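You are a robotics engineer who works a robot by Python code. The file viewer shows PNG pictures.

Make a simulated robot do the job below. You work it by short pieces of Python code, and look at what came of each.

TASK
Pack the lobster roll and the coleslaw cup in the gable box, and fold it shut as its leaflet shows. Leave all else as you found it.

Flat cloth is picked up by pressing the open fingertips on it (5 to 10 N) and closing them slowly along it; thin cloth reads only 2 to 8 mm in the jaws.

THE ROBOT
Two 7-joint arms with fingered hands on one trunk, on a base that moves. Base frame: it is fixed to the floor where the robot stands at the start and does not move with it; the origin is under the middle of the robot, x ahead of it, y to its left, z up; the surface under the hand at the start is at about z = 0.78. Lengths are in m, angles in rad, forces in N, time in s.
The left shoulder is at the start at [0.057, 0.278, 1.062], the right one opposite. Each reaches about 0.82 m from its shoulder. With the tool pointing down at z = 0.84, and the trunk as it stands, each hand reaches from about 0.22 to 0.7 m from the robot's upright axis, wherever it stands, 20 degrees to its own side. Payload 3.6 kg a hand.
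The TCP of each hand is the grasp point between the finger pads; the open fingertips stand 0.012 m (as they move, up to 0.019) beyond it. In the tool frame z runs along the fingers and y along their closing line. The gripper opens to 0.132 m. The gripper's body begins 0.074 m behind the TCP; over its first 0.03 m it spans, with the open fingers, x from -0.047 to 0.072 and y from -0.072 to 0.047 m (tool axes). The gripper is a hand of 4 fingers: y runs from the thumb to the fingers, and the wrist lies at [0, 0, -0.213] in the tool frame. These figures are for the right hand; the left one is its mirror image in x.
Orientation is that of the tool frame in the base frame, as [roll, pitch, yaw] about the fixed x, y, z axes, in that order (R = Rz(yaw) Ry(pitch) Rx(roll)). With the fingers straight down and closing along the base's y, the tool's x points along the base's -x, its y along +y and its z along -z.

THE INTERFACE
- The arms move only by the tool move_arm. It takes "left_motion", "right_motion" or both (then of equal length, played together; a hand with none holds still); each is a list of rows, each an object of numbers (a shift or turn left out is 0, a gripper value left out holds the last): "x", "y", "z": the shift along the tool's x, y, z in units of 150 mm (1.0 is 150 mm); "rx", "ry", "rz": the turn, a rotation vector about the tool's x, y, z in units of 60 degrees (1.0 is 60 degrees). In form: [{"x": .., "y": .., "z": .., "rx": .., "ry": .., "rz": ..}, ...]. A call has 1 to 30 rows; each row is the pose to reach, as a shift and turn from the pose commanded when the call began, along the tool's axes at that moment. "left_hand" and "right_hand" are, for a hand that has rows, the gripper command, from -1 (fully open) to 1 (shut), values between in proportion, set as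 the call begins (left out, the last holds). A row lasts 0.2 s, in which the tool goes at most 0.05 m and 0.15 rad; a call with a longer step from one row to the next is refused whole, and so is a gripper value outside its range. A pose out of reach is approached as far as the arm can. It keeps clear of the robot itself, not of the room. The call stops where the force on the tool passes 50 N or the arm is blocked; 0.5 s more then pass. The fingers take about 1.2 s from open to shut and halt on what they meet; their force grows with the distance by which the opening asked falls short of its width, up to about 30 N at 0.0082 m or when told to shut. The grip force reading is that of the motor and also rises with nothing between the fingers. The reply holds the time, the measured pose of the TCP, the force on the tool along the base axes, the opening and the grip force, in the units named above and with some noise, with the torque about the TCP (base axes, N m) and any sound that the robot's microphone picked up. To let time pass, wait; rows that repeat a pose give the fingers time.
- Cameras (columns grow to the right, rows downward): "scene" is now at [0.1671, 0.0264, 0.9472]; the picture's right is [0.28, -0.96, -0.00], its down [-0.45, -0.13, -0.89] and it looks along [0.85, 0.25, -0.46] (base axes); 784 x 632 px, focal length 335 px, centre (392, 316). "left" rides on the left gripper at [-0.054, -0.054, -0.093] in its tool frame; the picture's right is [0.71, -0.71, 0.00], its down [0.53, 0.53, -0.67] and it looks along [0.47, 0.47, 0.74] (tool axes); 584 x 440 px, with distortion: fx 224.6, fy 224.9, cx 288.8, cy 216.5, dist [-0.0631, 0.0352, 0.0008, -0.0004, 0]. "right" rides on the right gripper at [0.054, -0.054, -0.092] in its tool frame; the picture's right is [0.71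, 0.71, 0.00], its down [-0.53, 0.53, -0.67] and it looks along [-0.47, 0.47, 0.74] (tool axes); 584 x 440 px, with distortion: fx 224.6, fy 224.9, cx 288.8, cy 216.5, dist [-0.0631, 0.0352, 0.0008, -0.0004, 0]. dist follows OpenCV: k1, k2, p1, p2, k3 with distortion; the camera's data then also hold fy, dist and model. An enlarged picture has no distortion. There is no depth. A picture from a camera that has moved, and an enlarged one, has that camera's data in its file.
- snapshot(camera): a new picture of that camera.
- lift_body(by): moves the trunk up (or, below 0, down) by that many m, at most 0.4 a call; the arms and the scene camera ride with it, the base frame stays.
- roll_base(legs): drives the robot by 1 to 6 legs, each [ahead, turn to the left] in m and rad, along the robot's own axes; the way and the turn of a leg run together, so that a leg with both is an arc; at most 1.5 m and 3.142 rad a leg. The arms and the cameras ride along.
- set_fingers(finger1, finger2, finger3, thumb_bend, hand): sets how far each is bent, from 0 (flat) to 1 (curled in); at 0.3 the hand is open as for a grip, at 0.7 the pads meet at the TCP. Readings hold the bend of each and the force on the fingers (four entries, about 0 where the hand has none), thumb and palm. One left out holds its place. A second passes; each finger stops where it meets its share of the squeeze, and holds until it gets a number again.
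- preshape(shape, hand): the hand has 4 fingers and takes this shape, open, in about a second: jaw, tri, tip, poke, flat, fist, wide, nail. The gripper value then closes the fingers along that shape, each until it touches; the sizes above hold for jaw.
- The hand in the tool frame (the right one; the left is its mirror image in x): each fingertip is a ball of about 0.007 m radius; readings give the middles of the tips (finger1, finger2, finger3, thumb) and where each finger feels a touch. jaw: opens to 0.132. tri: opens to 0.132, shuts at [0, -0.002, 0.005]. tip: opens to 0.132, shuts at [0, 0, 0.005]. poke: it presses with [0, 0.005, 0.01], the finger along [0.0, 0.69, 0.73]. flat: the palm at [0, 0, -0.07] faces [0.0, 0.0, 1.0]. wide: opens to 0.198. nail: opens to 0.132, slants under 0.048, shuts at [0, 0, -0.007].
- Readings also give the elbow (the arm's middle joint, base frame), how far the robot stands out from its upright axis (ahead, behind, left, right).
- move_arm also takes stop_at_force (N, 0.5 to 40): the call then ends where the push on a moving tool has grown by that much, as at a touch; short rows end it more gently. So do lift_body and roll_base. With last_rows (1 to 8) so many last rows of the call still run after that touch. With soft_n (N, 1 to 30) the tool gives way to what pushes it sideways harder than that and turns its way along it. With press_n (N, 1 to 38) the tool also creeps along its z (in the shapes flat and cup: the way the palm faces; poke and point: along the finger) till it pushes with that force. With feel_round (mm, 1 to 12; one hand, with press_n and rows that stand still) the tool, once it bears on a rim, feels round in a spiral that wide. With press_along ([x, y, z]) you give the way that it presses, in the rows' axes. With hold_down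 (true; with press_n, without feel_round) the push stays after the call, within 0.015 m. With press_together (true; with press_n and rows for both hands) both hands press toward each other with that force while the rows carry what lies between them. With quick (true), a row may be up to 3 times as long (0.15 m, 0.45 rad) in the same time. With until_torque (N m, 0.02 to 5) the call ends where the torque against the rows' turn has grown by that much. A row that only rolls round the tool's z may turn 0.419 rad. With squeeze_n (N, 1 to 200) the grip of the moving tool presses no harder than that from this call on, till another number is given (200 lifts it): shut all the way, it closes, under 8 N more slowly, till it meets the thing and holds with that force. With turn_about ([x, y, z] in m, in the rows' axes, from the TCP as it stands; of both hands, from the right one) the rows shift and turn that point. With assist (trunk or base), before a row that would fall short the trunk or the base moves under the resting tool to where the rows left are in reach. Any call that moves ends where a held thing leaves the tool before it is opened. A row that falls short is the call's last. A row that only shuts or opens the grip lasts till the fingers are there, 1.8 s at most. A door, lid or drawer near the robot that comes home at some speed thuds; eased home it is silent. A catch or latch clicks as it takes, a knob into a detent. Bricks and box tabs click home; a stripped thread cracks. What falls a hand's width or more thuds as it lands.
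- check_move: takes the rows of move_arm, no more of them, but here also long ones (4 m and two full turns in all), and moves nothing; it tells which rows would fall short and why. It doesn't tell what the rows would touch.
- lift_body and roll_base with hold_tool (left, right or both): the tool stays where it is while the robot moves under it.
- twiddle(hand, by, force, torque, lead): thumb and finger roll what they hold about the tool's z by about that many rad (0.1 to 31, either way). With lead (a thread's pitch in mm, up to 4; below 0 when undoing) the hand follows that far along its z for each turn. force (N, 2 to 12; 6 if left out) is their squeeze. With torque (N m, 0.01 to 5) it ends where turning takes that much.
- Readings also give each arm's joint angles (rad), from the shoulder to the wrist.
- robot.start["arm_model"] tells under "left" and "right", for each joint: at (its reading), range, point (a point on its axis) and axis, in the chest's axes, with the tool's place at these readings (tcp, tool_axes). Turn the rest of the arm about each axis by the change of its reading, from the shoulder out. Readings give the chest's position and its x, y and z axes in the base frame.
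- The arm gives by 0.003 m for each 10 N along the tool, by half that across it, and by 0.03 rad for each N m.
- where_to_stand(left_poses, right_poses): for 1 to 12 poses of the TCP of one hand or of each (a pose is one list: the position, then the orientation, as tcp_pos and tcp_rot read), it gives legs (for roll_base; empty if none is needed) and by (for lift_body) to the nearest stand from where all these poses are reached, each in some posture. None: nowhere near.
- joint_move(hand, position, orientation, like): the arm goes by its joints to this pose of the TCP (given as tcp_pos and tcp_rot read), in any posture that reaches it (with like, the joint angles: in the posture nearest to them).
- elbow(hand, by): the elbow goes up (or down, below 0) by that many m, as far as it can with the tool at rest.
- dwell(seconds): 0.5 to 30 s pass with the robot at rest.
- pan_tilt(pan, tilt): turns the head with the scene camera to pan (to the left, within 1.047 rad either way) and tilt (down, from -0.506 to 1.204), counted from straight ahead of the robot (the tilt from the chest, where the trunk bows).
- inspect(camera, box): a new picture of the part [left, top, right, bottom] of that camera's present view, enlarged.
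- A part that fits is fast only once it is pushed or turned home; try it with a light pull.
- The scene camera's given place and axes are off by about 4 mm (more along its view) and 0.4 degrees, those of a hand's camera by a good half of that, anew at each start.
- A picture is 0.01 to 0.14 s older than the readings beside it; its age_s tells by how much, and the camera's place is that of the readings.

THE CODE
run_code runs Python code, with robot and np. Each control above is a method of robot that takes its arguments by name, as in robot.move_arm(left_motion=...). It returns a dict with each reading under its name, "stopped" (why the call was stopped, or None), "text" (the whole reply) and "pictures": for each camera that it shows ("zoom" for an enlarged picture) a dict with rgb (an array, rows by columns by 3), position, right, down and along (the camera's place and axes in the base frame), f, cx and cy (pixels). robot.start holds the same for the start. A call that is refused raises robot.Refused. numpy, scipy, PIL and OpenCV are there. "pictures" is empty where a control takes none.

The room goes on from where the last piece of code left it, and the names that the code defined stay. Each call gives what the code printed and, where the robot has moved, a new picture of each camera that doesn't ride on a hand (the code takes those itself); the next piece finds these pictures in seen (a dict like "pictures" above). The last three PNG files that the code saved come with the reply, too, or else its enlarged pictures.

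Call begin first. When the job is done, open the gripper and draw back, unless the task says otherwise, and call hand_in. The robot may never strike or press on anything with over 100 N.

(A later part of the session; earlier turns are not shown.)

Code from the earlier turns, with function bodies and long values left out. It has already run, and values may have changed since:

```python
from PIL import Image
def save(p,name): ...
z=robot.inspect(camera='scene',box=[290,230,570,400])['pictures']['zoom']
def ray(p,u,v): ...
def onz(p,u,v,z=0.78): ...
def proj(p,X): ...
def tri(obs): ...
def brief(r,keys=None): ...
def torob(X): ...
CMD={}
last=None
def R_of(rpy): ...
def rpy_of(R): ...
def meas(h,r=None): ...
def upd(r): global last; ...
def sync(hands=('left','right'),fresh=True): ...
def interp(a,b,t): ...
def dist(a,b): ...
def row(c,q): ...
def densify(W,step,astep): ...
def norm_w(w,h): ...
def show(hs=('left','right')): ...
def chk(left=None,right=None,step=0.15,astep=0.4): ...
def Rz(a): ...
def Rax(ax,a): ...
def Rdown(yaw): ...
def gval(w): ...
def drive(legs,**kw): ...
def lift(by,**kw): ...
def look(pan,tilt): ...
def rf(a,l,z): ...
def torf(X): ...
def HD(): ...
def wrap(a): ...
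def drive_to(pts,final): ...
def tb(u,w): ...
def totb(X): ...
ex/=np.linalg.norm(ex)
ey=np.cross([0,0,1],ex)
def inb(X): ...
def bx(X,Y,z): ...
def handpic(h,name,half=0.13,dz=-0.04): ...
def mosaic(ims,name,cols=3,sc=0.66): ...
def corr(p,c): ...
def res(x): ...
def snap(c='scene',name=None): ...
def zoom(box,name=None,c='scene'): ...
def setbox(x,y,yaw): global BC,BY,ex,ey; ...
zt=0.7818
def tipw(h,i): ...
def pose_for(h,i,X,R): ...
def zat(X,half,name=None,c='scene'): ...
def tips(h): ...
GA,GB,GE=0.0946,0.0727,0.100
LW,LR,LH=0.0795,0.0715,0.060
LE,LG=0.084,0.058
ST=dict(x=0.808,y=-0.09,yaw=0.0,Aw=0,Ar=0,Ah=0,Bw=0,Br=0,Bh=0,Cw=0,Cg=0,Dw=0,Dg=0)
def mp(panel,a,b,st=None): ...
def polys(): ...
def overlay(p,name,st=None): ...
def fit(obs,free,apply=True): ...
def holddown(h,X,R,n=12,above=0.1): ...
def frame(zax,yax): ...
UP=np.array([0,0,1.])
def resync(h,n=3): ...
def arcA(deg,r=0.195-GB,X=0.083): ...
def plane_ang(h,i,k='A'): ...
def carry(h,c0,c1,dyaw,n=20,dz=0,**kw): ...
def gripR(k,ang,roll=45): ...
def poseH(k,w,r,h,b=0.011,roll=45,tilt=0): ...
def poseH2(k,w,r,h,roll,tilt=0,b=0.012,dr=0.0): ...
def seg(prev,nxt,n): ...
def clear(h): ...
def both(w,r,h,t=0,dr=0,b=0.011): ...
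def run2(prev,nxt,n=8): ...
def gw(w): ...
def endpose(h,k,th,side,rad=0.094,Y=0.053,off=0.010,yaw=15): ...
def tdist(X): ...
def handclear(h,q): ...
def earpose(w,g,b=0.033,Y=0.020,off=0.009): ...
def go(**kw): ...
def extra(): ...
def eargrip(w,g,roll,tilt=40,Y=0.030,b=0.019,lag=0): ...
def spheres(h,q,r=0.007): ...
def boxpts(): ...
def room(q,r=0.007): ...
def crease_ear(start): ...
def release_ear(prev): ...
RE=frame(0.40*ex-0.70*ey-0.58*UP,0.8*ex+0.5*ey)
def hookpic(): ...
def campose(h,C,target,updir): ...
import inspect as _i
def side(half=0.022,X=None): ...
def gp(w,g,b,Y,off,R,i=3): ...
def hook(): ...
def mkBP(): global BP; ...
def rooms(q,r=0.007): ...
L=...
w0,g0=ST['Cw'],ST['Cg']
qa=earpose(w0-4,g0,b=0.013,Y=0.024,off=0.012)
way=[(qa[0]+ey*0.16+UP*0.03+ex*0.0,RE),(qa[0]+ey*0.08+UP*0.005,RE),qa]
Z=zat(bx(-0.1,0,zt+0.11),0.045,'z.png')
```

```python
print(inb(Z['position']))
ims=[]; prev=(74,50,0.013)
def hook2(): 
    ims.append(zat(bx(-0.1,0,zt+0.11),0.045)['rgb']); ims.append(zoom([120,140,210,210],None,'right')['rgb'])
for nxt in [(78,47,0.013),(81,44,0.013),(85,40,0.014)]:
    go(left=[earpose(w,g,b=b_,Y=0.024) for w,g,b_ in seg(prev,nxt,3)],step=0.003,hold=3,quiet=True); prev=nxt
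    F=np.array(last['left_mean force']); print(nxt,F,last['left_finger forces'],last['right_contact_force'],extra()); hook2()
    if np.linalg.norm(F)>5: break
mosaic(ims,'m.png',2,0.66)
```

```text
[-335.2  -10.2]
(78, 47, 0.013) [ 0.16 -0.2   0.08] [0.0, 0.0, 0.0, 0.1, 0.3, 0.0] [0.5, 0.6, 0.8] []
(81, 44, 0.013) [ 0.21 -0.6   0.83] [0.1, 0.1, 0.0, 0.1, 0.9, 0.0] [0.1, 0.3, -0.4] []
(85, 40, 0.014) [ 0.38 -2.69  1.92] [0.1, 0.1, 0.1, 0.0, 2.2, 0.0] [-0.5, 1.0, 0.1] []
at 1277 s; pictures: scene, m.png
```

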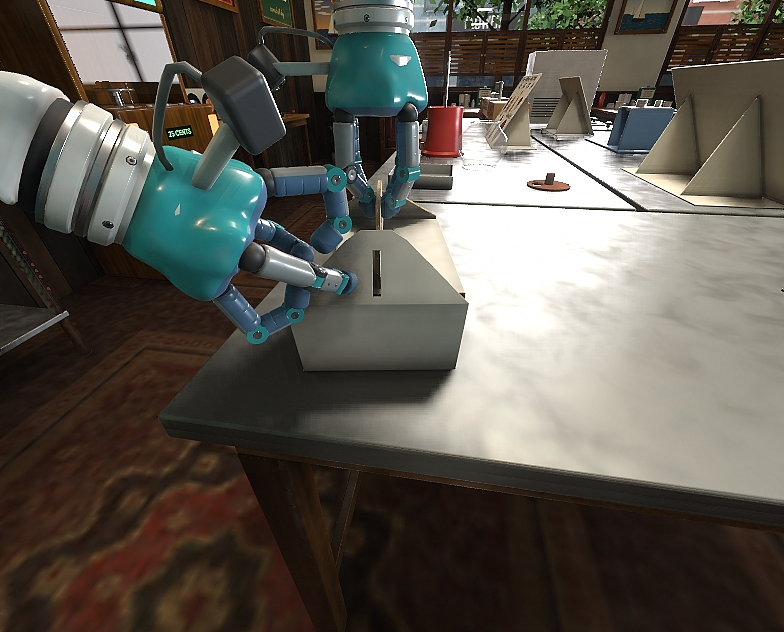

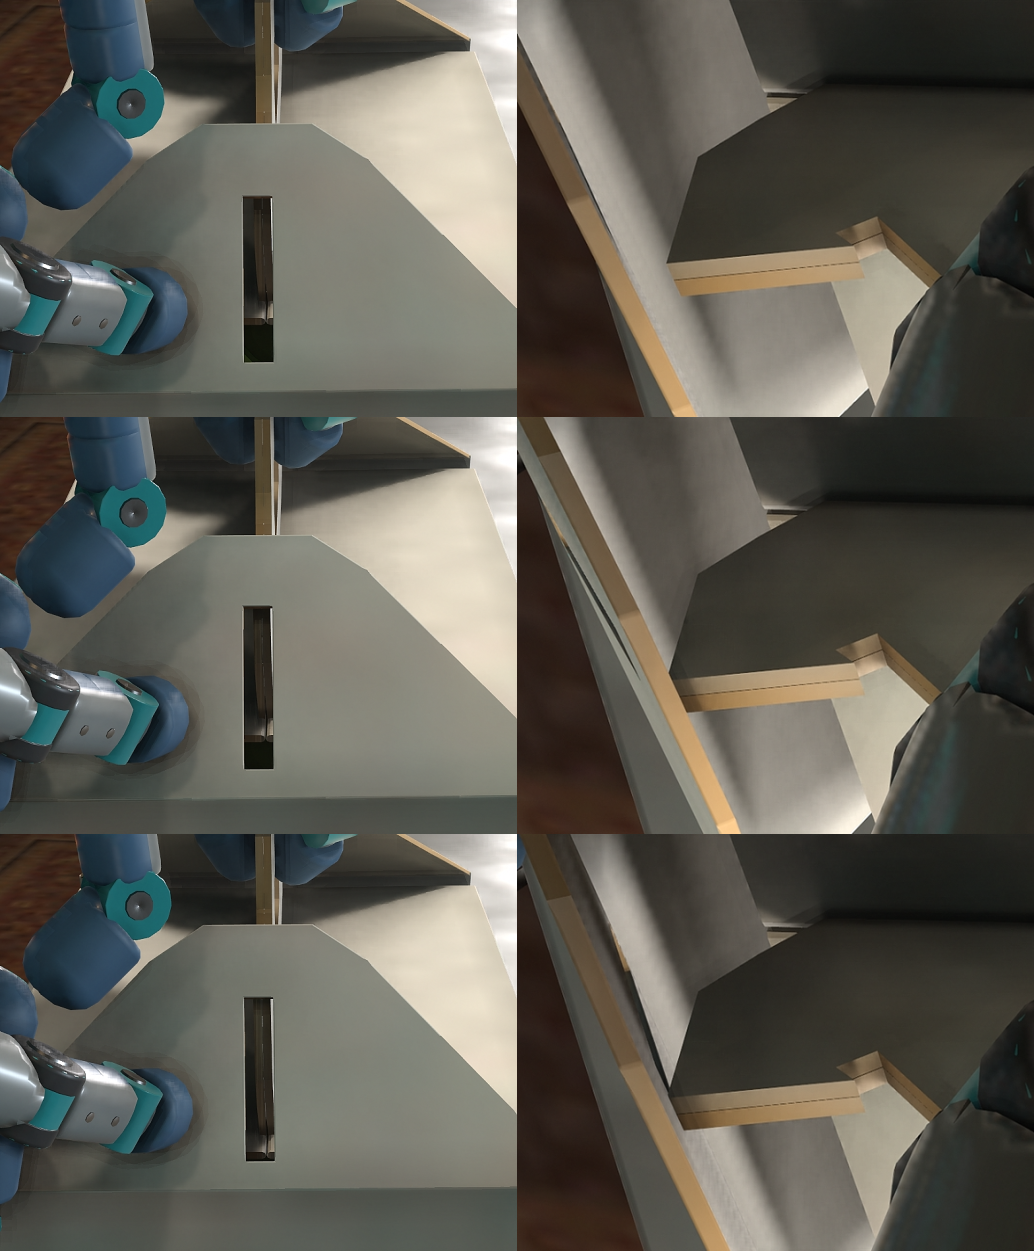

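```python
ims=[]
pr3,Rr3=CMD['right']
go(right=(pr3+ey*0.001,Rr3),step=0.001,hold=3,quiet=True); print(last['right_mean force'],last['right_tcp_pos']); hook2()
for nxt in [(87.5,36,0.017),(89.5,36,0.019)]:
    go(left=[earpose(w,g,b=b_,Y=0.024) for w,g,b_ in seg(prev,nxt,3)],step=0.003,hold=3,quiet=True); prev=nxt
    F=np.array(last['left_mean force']); print(nxt,F,last['left_finger forces'],last['right_contact_force'],extra()); hook2()
    if np.linalg.norm(F)>7: break
mosaic(ims,'m.png',2,0.66)
```

```text
[0.94, 2.35, 0.02] [0.6135, -0.1123, 0.9104]
(87.5, 36, 0.017) [ 0.79 -2.89  2.09] [0.1, 0.1, 0.1, 0.1, 3.8, 0.0] [0.7, 3.5, 0.3] []
(89.5, 36, 0.019) [-0.17 -0.95  0.57] [0.0, 0.0, 0.1, 0.0, 1.0, 0.0] [-0.2, 1.6, -0.3] []
at 1281 s; pictures: scene, m.png
```

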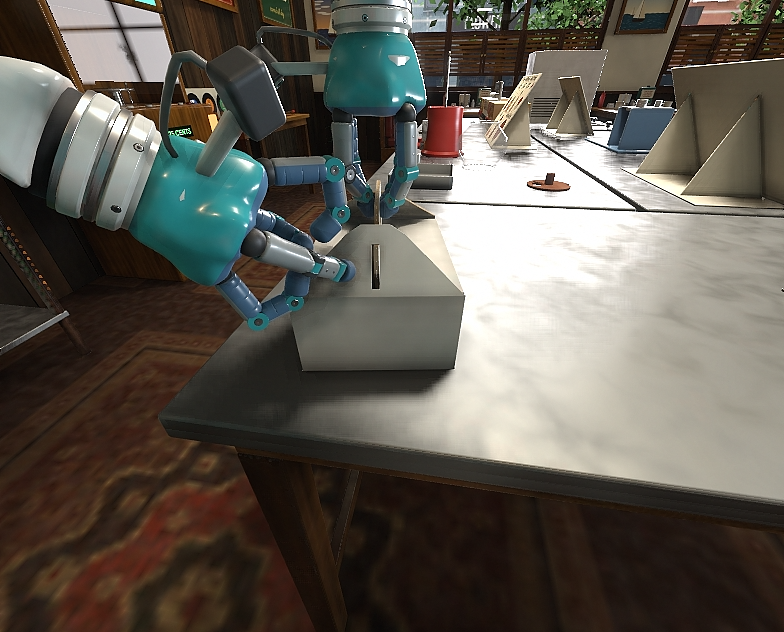

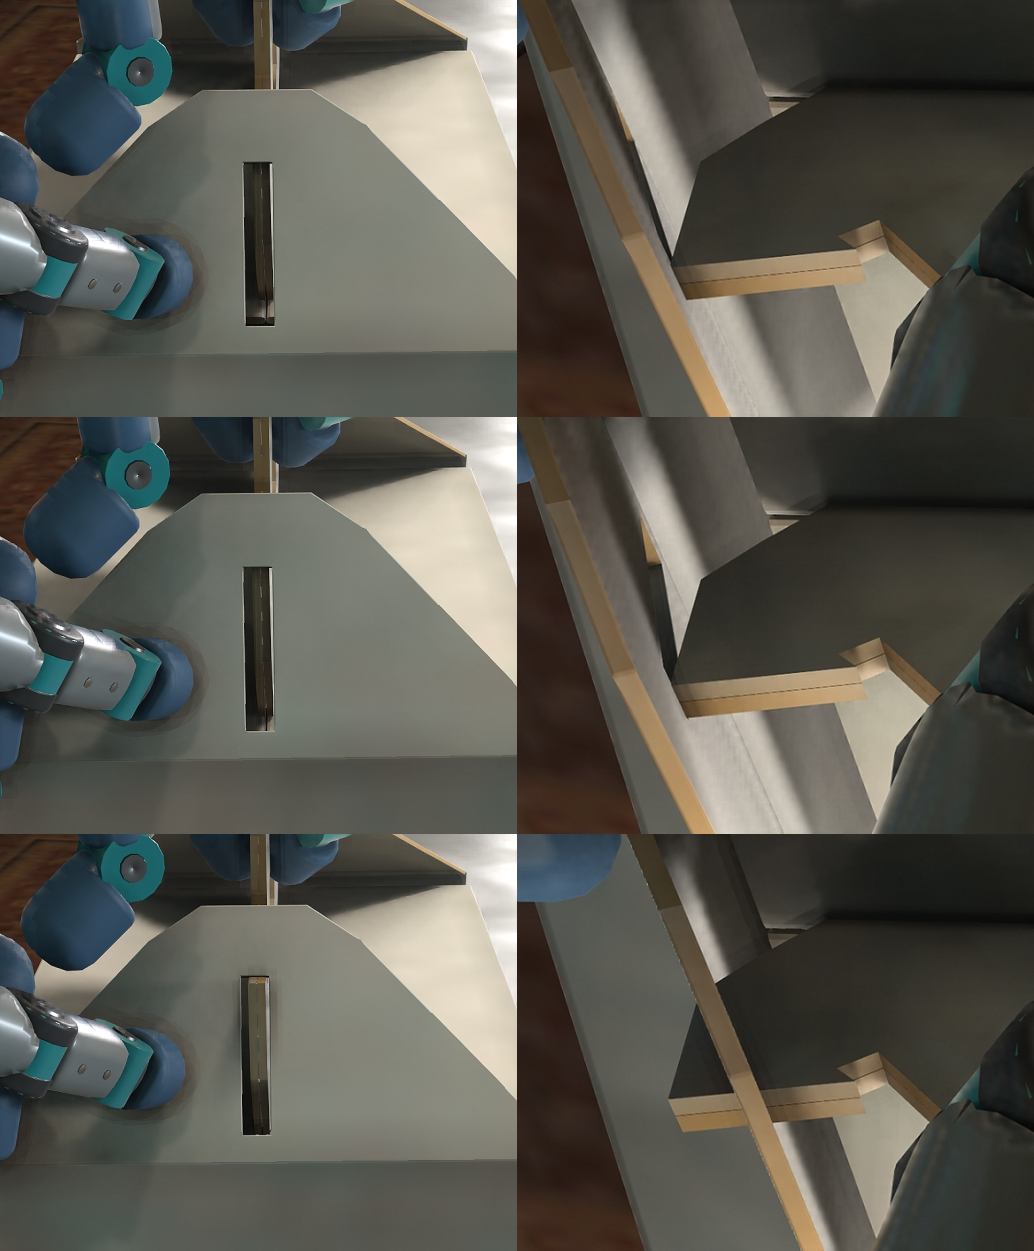

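```python
ims=[]
for nxt in [(91,38,0.021),(92,40,0.023),(93,42,0.026)]:
    go(left=[earpose(w,g,b=b_,Y=0.024) for w,g,b_ in seg(prev,nxt,3)],step=0.003,hold=3,quiet=True); prev=nxt
    F=np.array(last['left_mean force']); print(nxt,F,last['left_finger forces'],last['right_contact_force'],last['right_tcp_pos'],extra()); hook2()
    if np.linalg.norm(F)>7: break
mosaic(ims,'m.png',2,0.66)
```

```text
(91, 38, 0.021) [-0.18 -0.76  0.35] [0.1, 0.0, 0.0, 0.0, 0.8, 0.1] [-0.7, 0.9, -0.8] [0.6138, -0.1127, 0.9101] []
(92, 40, 0.023) [ 0.79 -0.88  0.32] [0.0, 0.0, 0.1, 0.0, 1.1, 0.0] [-0.5, 1.1, -0.2] [0.6138, -0.1127, 0.9101] []
(93, 42, 0.026) [ 0.26 -0.53  0.12] [0.0, 0.1, 0.0, 0.0, 0.9, 0.0] [-0.5, 1.3, 0.7] [0.6138, -0.1127, 0.9101] ['heard: click, click']
at 1287 s; pictures: scene, m.png
```

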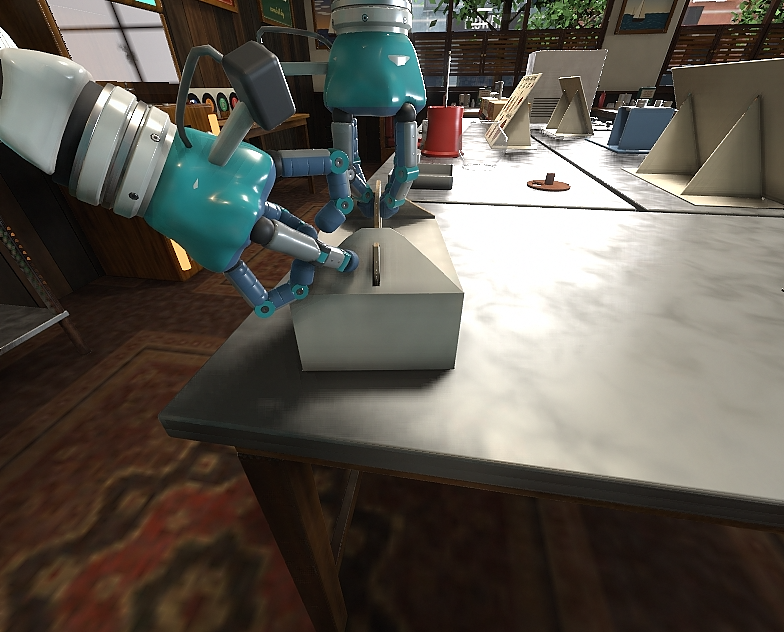

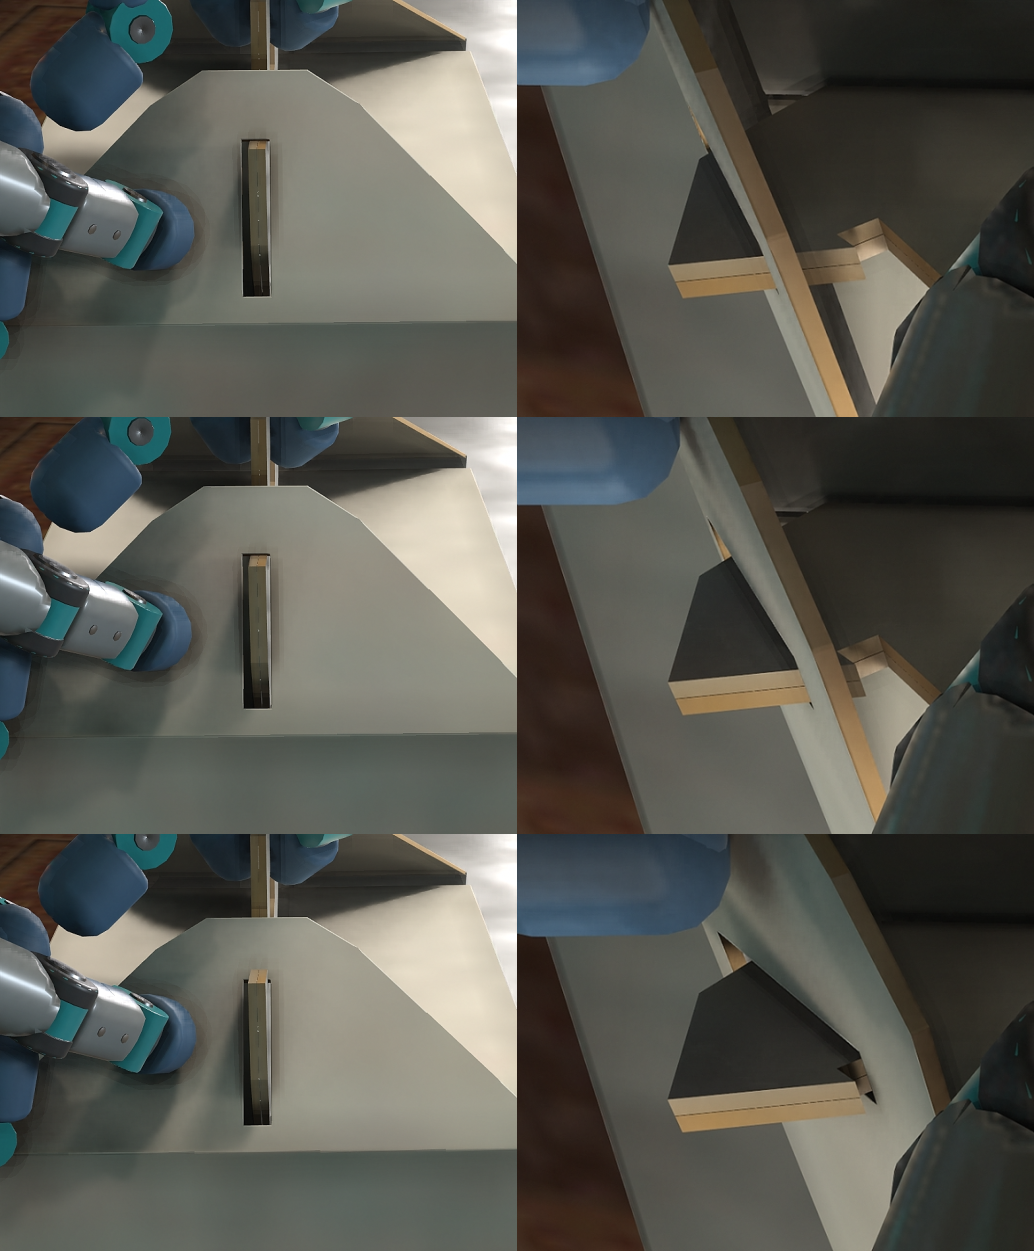

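```python
upd(robot.dwell(seconds=15)); print(last['left_mean force'],extra())
go(left=[earpose(93,42,b=0.026,Y=0.024,off=o) for o in (0.012,0.016,0.022,0.035)],step=0.002,hold=2,quiet=True); print(last['left_mean force'],extra())
p,R=CMD['left']
go(left=[(p-R[:,2]*0.05+ey*0.03,R),(rf(0.42,0.27,0.97),RE)],step=0.015,hold=2)
ims=[zoom([120,140,210,210],None,'right')['rgb'],zoom([375,140,465,210],None,'right')['rgb']]
mosaic(ims,'m.png',2,0.8)
Z=zat(bx(-0.06,0,zt+0.08),0.10,'z.png'); Rr=snap('right','r.png')
```

```text
[0.12, -0.66, 0.52] []
[0.03, 0.0, -0.25] []
left p [ 0.4162 -0.2741  0.9701] err [-0.0008 -0.0012  0.0001] aerr 0.003 F [-0.7, 1.1, -0.3] w 0.0 ff [0.0, 0.1, 0.1, 0.1, 0.0, 0.0]
  >> ["left joints allow a turn about the tool's z of: [1.047, -5.061]"]
at 1309 s; pictures: scene, m.png, z.png, r.png
```

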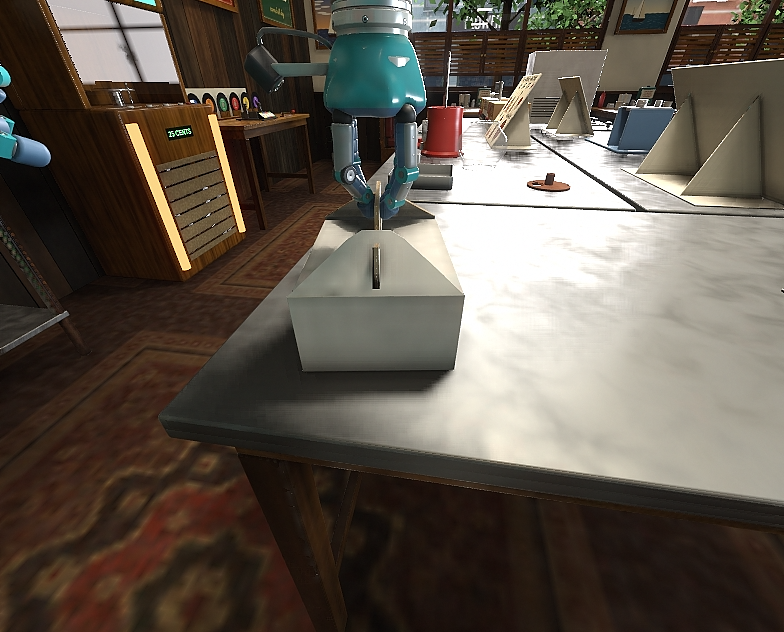

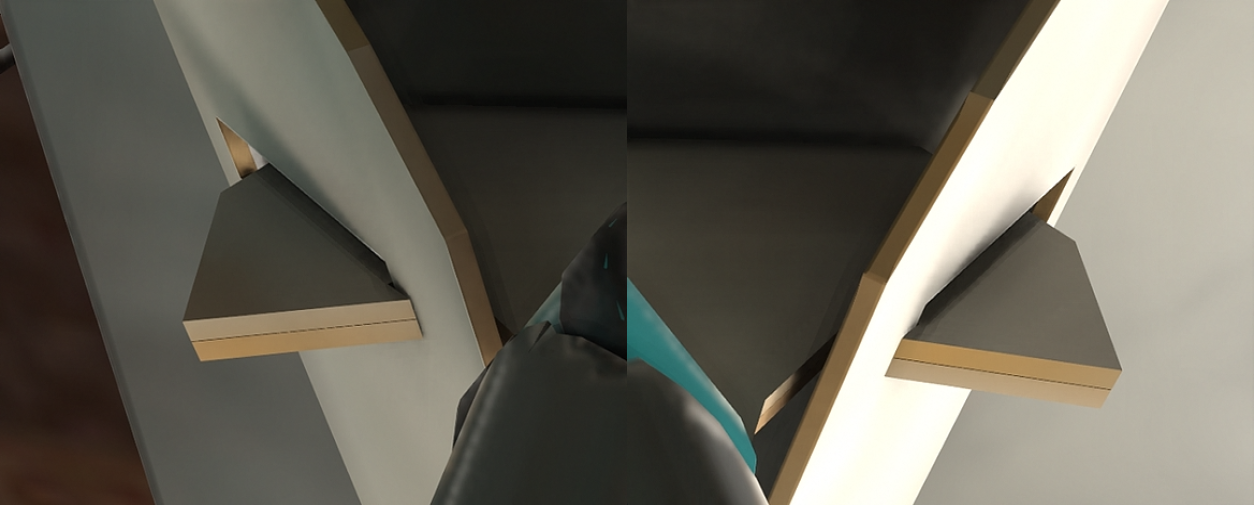

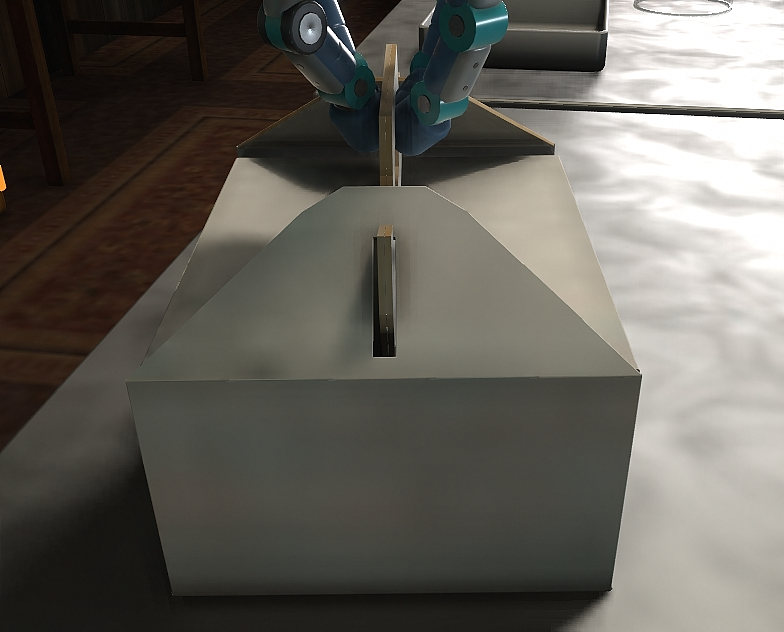

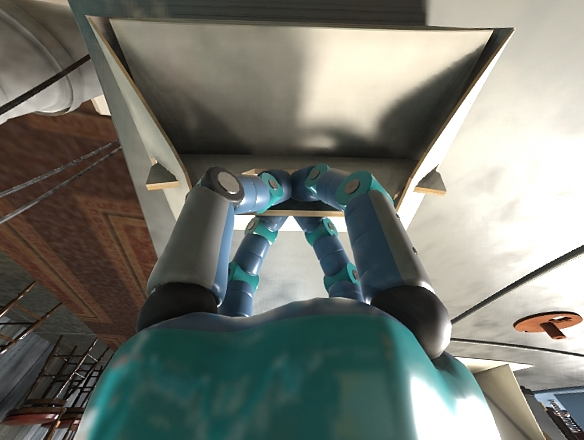

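```python
def bp(p,u,v,z=0.7818):
    d=np.array(p['along'])+np.array(p['right'])*(u-p['cx'])/p['f']+np.array(p['down'])*(v-p['cy'])/p['f']
    o=np.array(p['position']); return o+d*(z-o[2])/d[2]
for nm in ['z','Z1','Zb','Zf','Z3']:
    p=globals()[nm]; print(nm,np.round(p['position'],3),np.round(p['along'],2),p['rgb'].shape)
# base corners read from the mosaic (scale 0.6)
for nm,ox,oy,pts in [('z',940,758,[(1118,880),(1212,880),(1222,965),(1121,965)]),('Zb',940,379,[(1080,456),(1226,470),(1256,600),(1076,577)]),('Zf',0,0,[(152,144),(300,144),(322,218),(127,219)])]:
    p=globals()[nm]; Q=np.array([bp(p,(u-ox)/0.6,(v-oy)/0.6) for u,v in pts]); print(nm,np.round(Q[:,:2],3).tolist(),np.round(Q.mean(0),3))
print(ST)
Image.fromarray(z['rgb']).save('a.png'); Image.fromarray(robot.start['pictures']['scene']['rgb']).save('b.png')
```

```text
z [ 0.162 -0.     1.26 ] [ 0.76 -0.   -0.64] (632, 784, 3)
Z1 [ 1.429 -0.548  1.269] [-0.2   0.8  -0.56] (632, 784, 3)
Zb [0.291 0.023 1.139] [ 0.68  0.14 -0.72] (632, 784, 3)
Zf [ 0.801 -0.42   1.008] [-0.01  0.7  -0.72] (632, 784, 3)
Z3 [ 0.801 -0.417  0.999] [ 0.    0.7  -0.72] (632, 784, 3)
z [[0.895, -0.011], [0.895, -0.156], [0.698, -0.142], [0.698, -0.013]] [ 0.796 -0.08   0.782]
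Zb [[0.89, -0.012], [0.893, -0.157], [0.702, -0.159], [0.701, -0.016]] [ 0.797 -0.086  0.782]
Zf [[0.687, -0.011], [0.88, -0.009], [0.885, -0.156], [0.689, -0.16]] [ 0.785 -0.084  0.782]
{'x': 0.6137872216698963, 'y': -0.11136773062303981, 'yaw': 1.9723434684878047, 'Aw': 90, 'Ar': 90, 'Ah': 90, 'Bw': 90, 'Br': 90, 'Bh': 90, 'Cw': 48.89641198136727, 'Cg': 51.05413599392307, 'Dw': 90, 'Dg': 45}
at 1309 s; pictures: a.png, b.png
```

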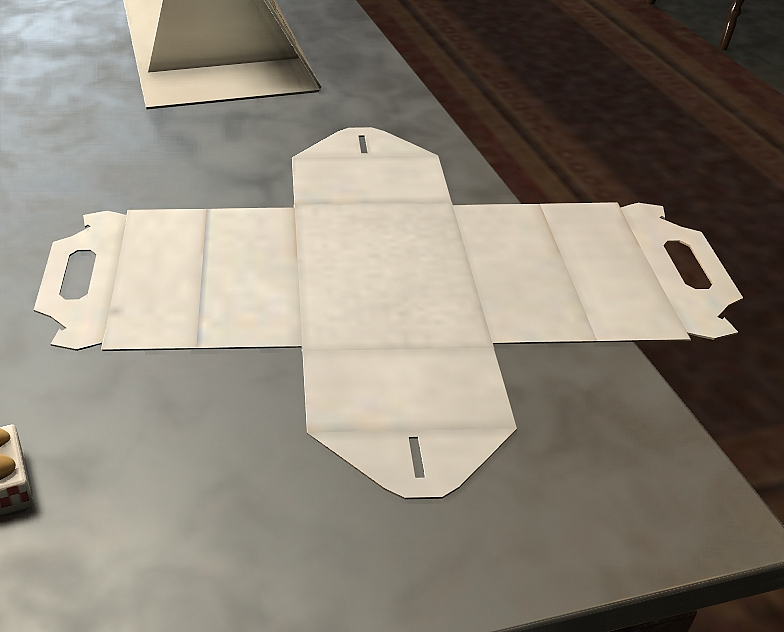

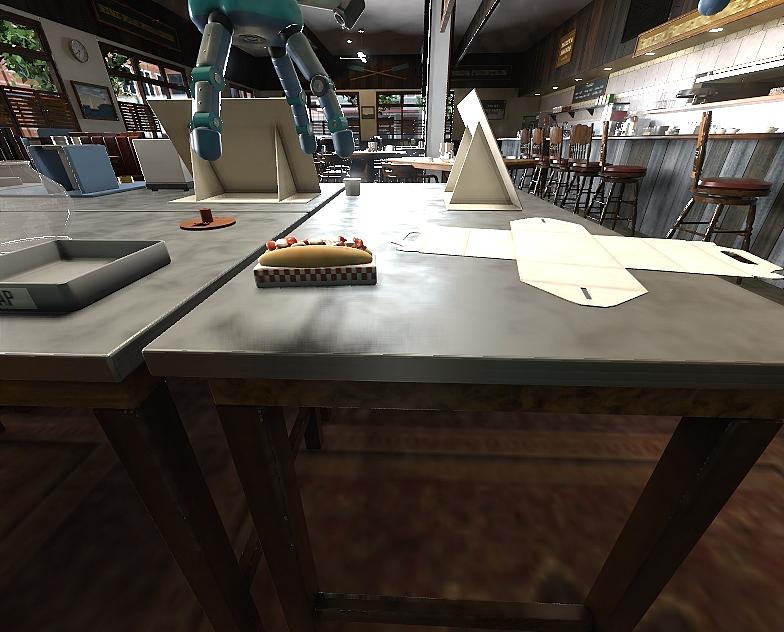

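```python
go(left=[(rf(0.40,0.36,1.0),RE)],step=0.02,hold=1,quiet=True)
p,R=CMD['right']; go(right=(p+UP*0.001,R),step=0.001,hold=2,quiet=True)
c0=np.array([ST['x'],ST['y']]); c1=np.array([0.797,-0.085]); tot=2*np.pi-ST['yaw']; print(tot)
p,R=CMD['right']
w=[(np.r_[c0+(c1-c0)*t,0]+Rz(tot/3*t)@(p-np.r_[c0,0]),Rz(tot/3*t)@R) for t in np.linspace(0,1,11)[1:]]
r=chk(right=w)
if 'every row is in reach' in r['text']:
    carry('right',c0,c1,tot/3,n=40); print(extra())
    ST.update(x=c1[0],y=c1[1],yaw=ST['yaw']+tot/3,Cw=90,Cg=45); setbox(ST['x'],ST['y'],ST['yaw'])
    Z=zat(bx(0,0,zt+0.07),0.13,'z.png')
```

```text
4.310841838691782
every row is in reach
right fingertips at the last pose, as now bent (base frame): [[0.796, -0.09, 0.906], [0.792, -0.079, 0.907], [0.803, -0.076, 0.907], [0.806, -0.087, 0.907]]
right p [ 0.7992 -0.0831  0.9122] err [-0.0012  0.0024  0.0015] aerr 0.004 F [-0.6, -0.6, 0.0] w 0.0095 ff [15.5, 14.5, 16.5, 0.0, 19.3, 0.1]
  >> ["right joints allow a turn about the tool's z of: [2.443, -3.316]"]
[-0.55, -0.22, 0.03]
[]
at 1322 s; pictures: scene, z.png
```

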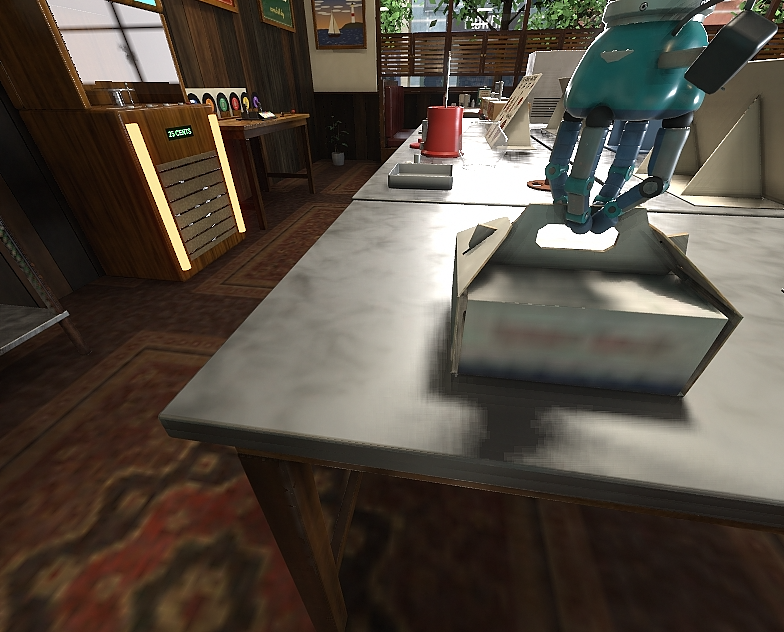

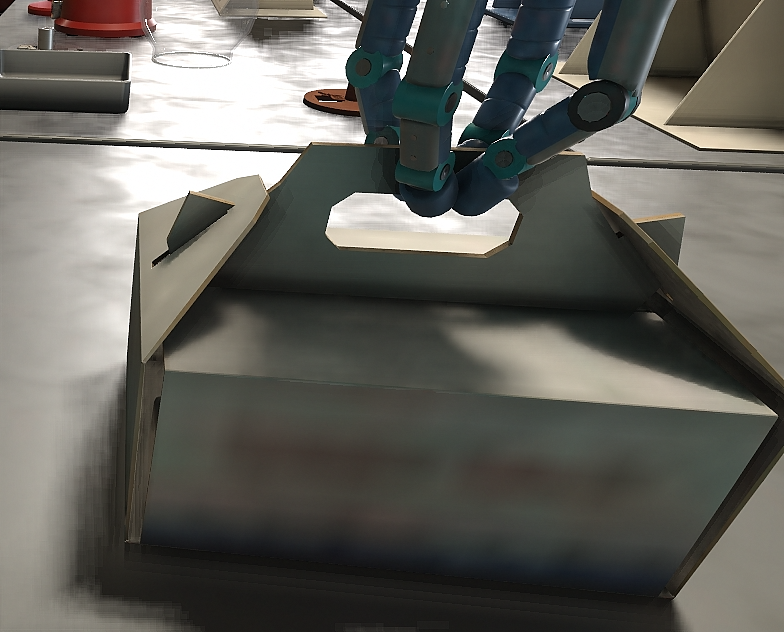

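```python
for k in range(2):
    p,R=CMD['right']
    w=[(np.r_[c1,0]+Rz(tot/3*t)@(p-np.r_[c1,0]),Rz(tot/3*t)@R) for t in np.linspace(0,1,11)[1:]]
    r=chk(right=w)
    if 'every row is in reach' not in r['text']: break
    carry('right',c1,c1,tot/3,n=32); print(extra())
    ST.update(yaw=ST['yaw']+tot/3); setbox(ST['x'],ST['y'],ST['yaw'])
print(ST['yaw'])
look(bx(0,0,zt+0.06)) if False else None
Z=zat(bx(0,0,zt+0.07),0.14,'z.png'); overlay(Z,'o.png'); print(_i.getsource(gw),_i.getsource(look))
```

```text
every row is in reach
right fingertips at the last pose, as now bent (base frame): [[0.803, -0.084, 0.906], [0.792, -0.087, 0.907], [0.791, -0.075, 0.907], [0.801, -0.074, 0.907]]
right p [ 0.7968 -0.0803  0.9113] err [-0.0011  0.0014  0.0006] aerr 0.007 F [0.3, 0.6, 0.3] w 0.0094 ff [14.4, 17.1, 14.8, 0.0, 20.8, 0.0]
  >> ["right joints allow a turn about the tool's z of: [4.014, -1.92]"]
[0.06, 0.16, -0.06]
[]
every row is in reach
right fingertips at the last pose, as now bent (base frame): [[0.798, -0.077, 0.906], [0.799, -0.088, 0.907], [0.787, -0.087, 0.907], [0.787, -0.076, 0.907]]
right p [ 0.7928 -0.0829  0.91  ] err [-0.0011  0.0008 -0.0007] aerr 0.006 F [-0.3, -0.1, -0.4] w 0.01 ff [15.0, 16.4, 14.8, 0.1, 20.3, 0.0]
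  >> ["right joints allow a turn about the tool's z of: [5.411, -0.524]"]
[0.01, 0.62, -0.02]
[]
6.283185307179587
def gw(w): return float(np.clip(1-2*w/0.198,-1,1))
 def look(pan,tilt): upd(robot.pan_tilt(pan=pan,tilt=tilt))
at 1338 s; pictures: scene, z.png, o.png
```

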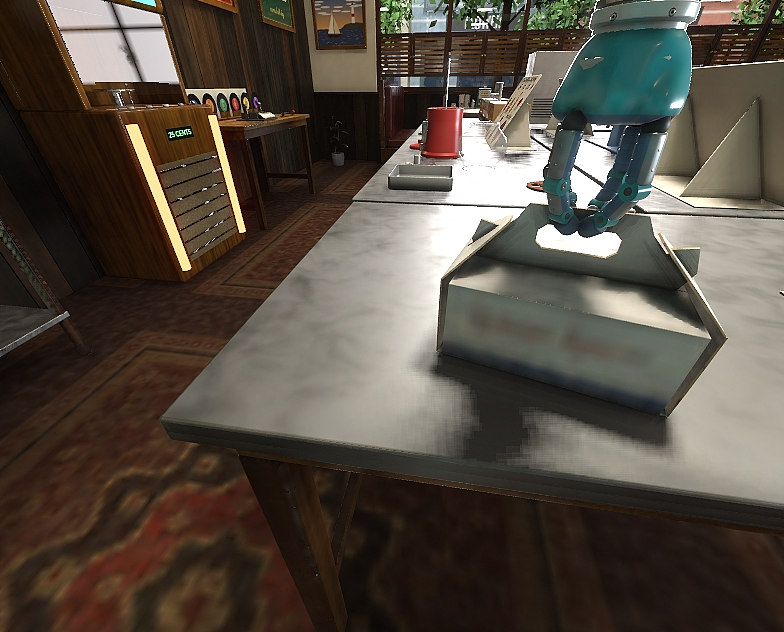

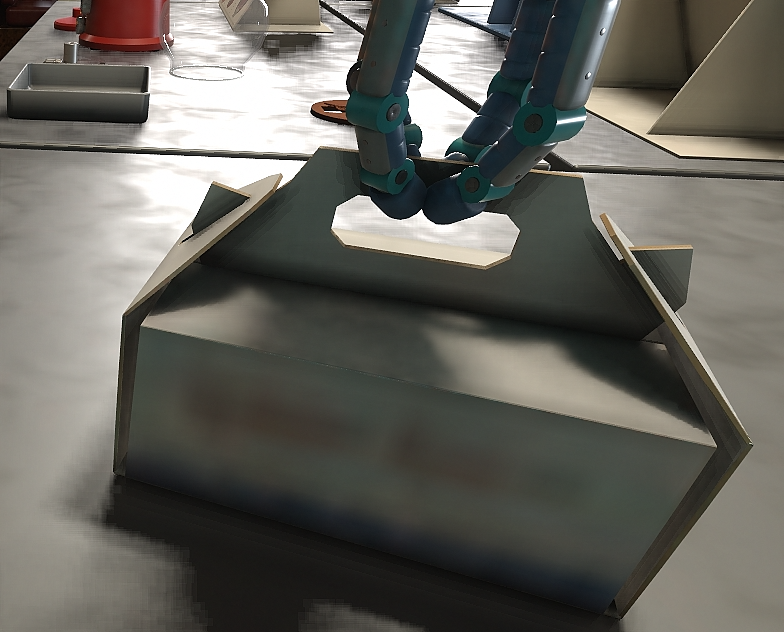

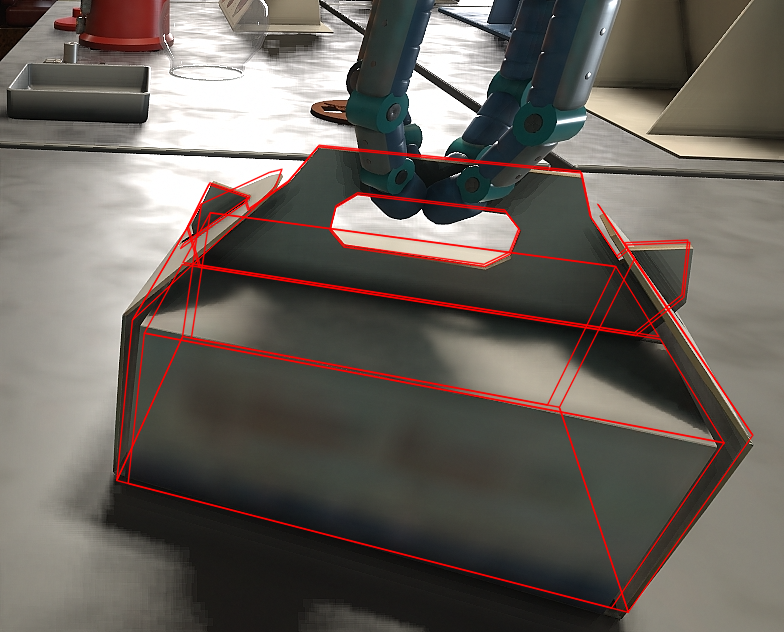

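```python
for w_ in (0.012,0.02,0.045):
    go(right=CMD['right'],rg=gw(w_),hold=5,quiet=True); print(w_,last['right_grip_width'],last['right_finger forces'],last['right_mean force'],extra())
print(last['right_fingertips'])
Z=zat(bx(0,0,zt+0.07),0.14,'a.png')
if max(last['right_finger forces'])<0.8:
    p,R=CMD['right']; go(right=(p+UP*0.09,R),step=0.008,hold=2,stop_at_force=3); print(extra())
Z=zat(bx(0,0,zt+0.07),0.14,'z.png')
```

```text
0.012 0.0117 [2.9, 5.1, 3.4, 0.1, 5.2, 0.0] [0.05, 0.04, 0.61] []
0.02 0.0195 [0.0, 0.2, 0.0, 0.0, 0.0, 0.1] [0.17, -0.43, 0.23] []
0.045 0.0461 [0.0, 0.0, 0.1, 0.1, 0.1, 0.0] [0.26, -0.13, 0.12] []
[[0.0293, -0.0004, 0.0055], [0.0003, 0.0286, 0.0052], [-0.0287, -0.0002, 0.005], [-0.0008, -0.0285, 0.0056]]
right p [ 0.7934 -0.0824  1.0006] err [-0.0005  0.0013 -0.0001] aerr 0.008 F [0.5, -0.3, 0.6] w 0.0461 ff [0.0, 0.0, 0.0, 0.0, 0.1, 0.0]
  >> ["right joints allow a turn about the tool's z of: [5.934, -0.524]"]
[]
at 1348 s; pictures: scene, a.png, z.png
```

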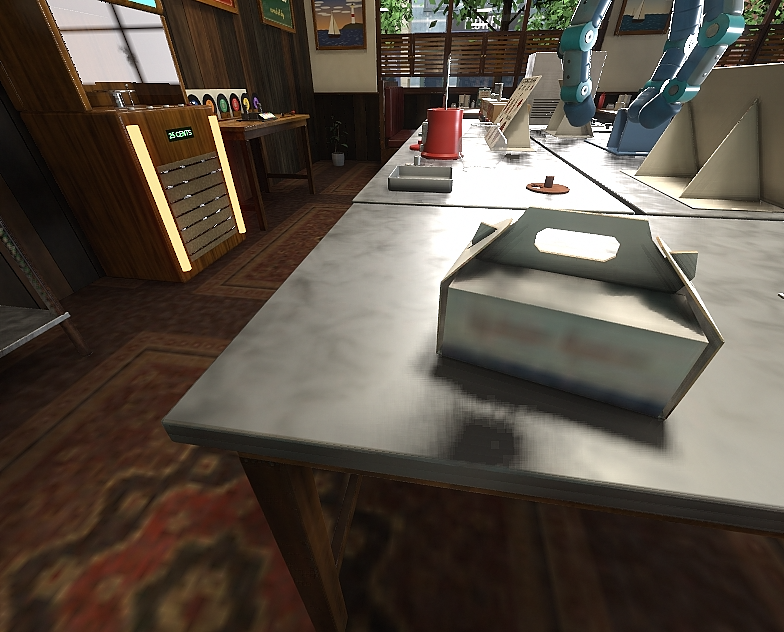

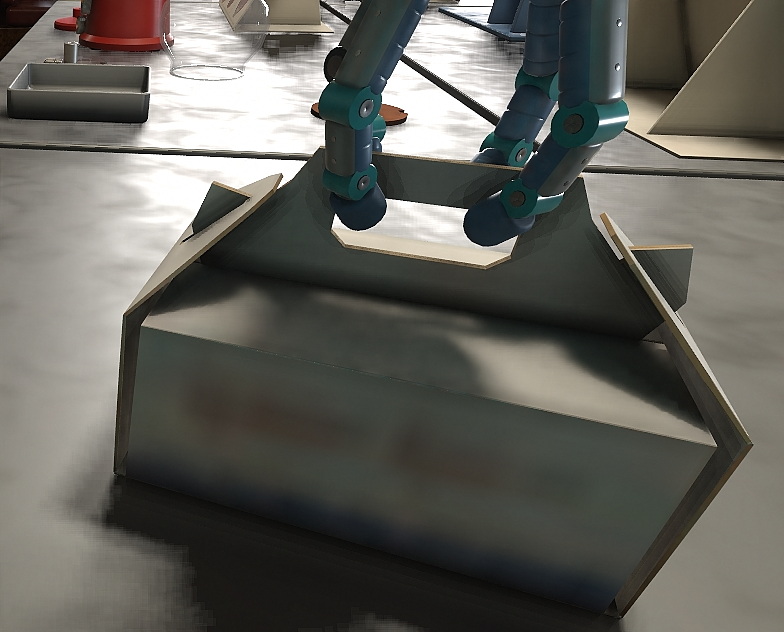

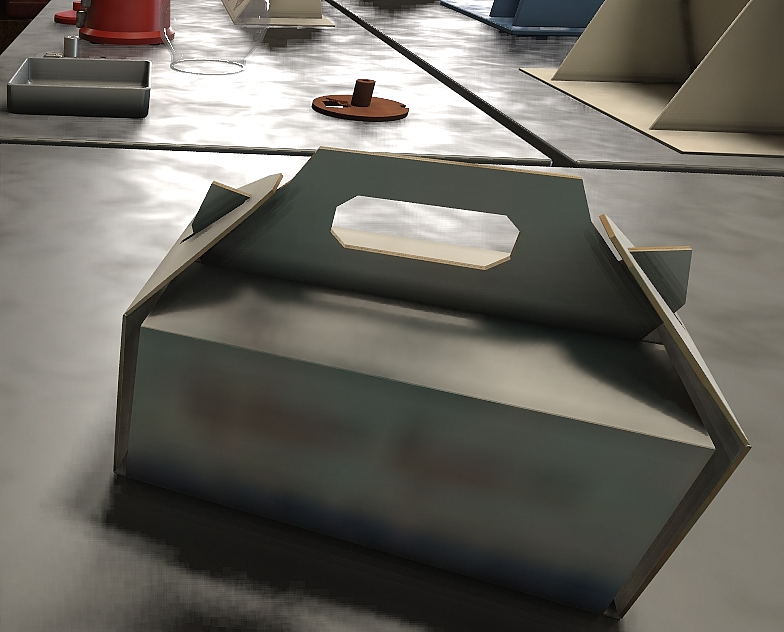

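```python
upd(robot.dwell(seconds=30)); print(extra())
Z=zat(bx(0,0,zt+0.07),0.14,'z.png')
Rr=snap('right','r.png')
ims=[zat(bx(-0.078,0,zt+0.11),0.03)['rgb'],zat(bx(0.078,0,zt+0.11),0.03)['rgb'],zat(bx(-0.078,0,zt+0.11),0.035,None,'right')['rgb'],zat(bx(0.078,0,zt+0.11),0.035,None,'right')['rgb']]
mosaic(ims,'m.png',2,0.75)
```

```text
[]
at 1378 s; pictures: scene, z.png, r.png, m.png
```

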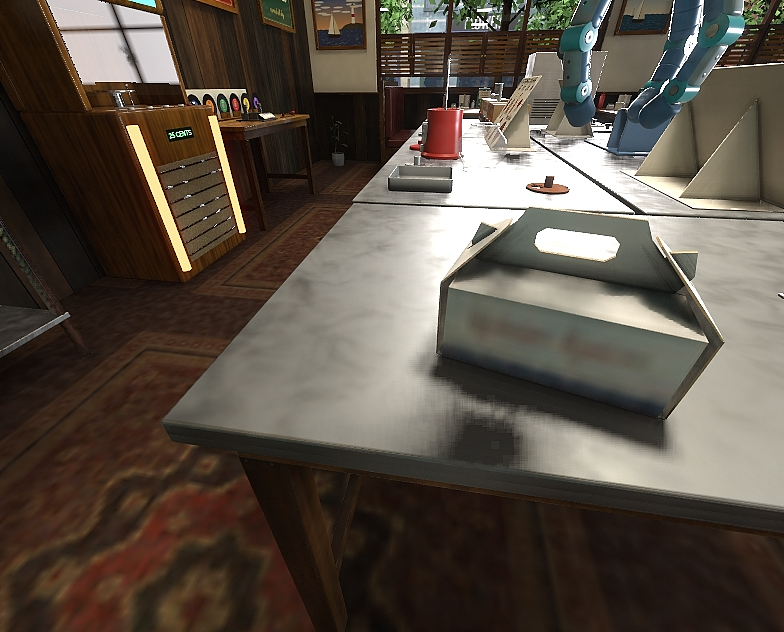

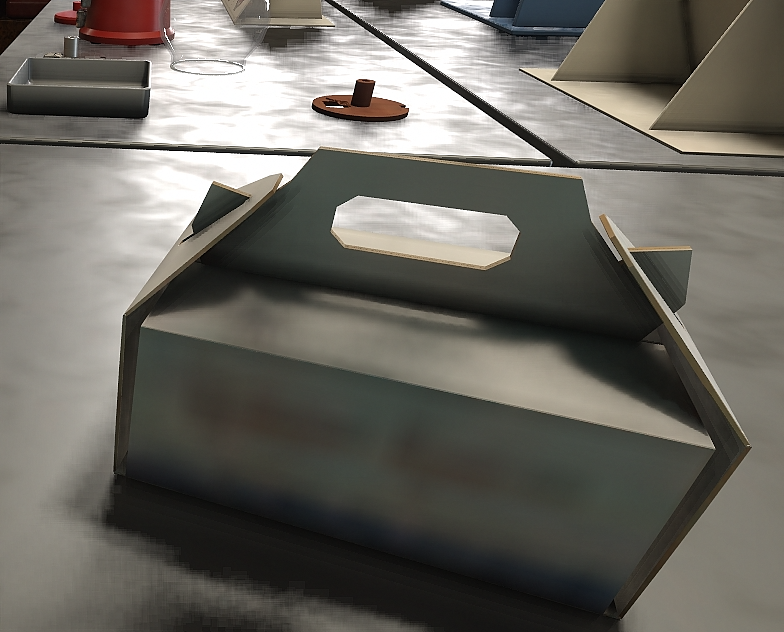

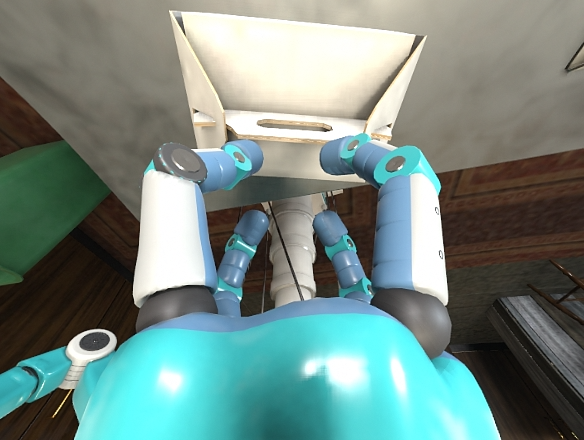

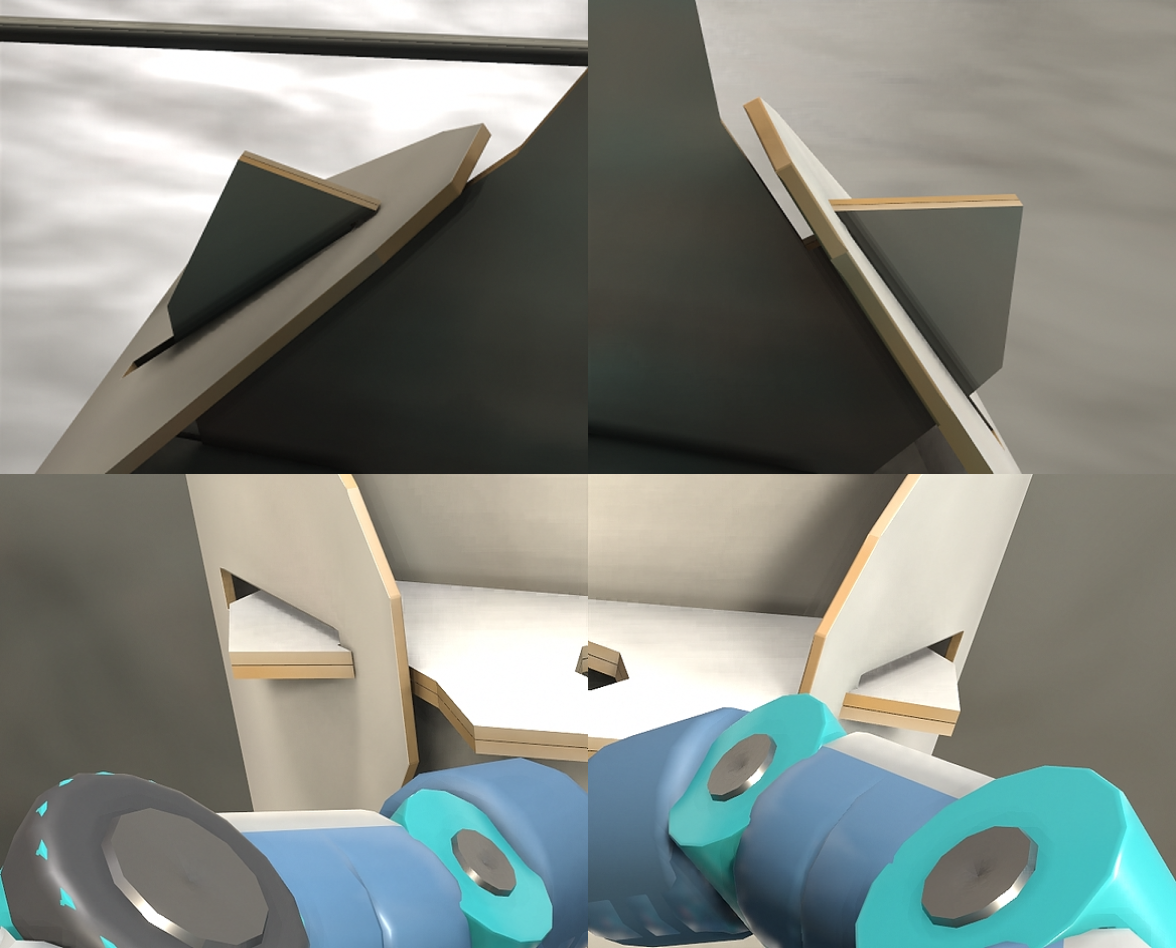

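```python
ST['yaw']=0.0
L=[('Cw',-0.0725,LE,123,316),('Cw',-0.0725,0,114,473),('Dw',-0.0725,LE,750,447),('Dw',-0.0725,0,619,617),
('Aw',-GA,LW,141,327),('Aw',GA,LW,713,448),('Ah',-0.046,0.06,320,149),('Ah',0.046,0.06,583,180),('Ah',-0.0875,0.0393,213,183),('Ah',0.0875,0.0393,691,250),
('Cg',-0.014,LG,281,176),('Dg',-0.014,LG,603,217)]
fit([(Z,L)],['x','y','yaw','Cw','Cg','Dw','Dg'])
p,R=CMD['right']; w=[(p+UP*0.03,R),(rf(0.40,-0.24,1.03),R)]
r=chk(right=w,step=0.04)
if 'every row is in reach' in r['text']: go(right=w,step=0.02,hold=2)
upd(robot.preshape(shape='jaw',hand='right')); upd(robot.preshape(shape='jaw',hand='left'))
look(-0.25,0.55)
upd(robot.dwell(seconds=3))
print(last['left_grip_width'],last['right_grip_width'],last['left_tcp_pos'],last['right_tcp_pos'],extra())
Z=zat(bx(0,0,zt+0.07),0.13,'z.png')
```

```text
{'x': 0.7973, 'y': -0.0848, 'yaw': -0.042, 'Cw': 90.4717, 'Cg': 42.6122, 'Dw': 90.0488, 'Dg': 45.6412} res [ 7.1 -1.2 -0.2 -0.9 -6.5 -5.   1.8  0.6 -0.9  0.1  1.9  1.1 -0.9 -3.5
 -0.9 -4.6 -2.1 -1.6  0.9 -3.  -7.3  5.9  7.2 14.7]
every row is in reach
right fingertips at the last pose, as now bent (base frame): [[0.922, -0.091, 1.025], [0.923, -0.132, 1.025], [0.882, -0.133, 1.025], [0.881, -0.092, 1.025]]
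right p [ 0.9021 -0.1122  1.0311] err [-0.0002  0.0026  0.0011] aerr 0.008 F [0.2, 0.4, -0.1] w 0.0461 ff [0.1, 0.0, 0.1, 0.0, 0.0, 0.1]
  >> ["right joints allow a turn about the tool's z of: [5.585, -0.524]"]
0.1306 0.1318 [0.3415, -0.3245, 0.9994] [0.9021, -0.1122, 1.0312] []
at 1386 s; pictures: scene, z.png
```

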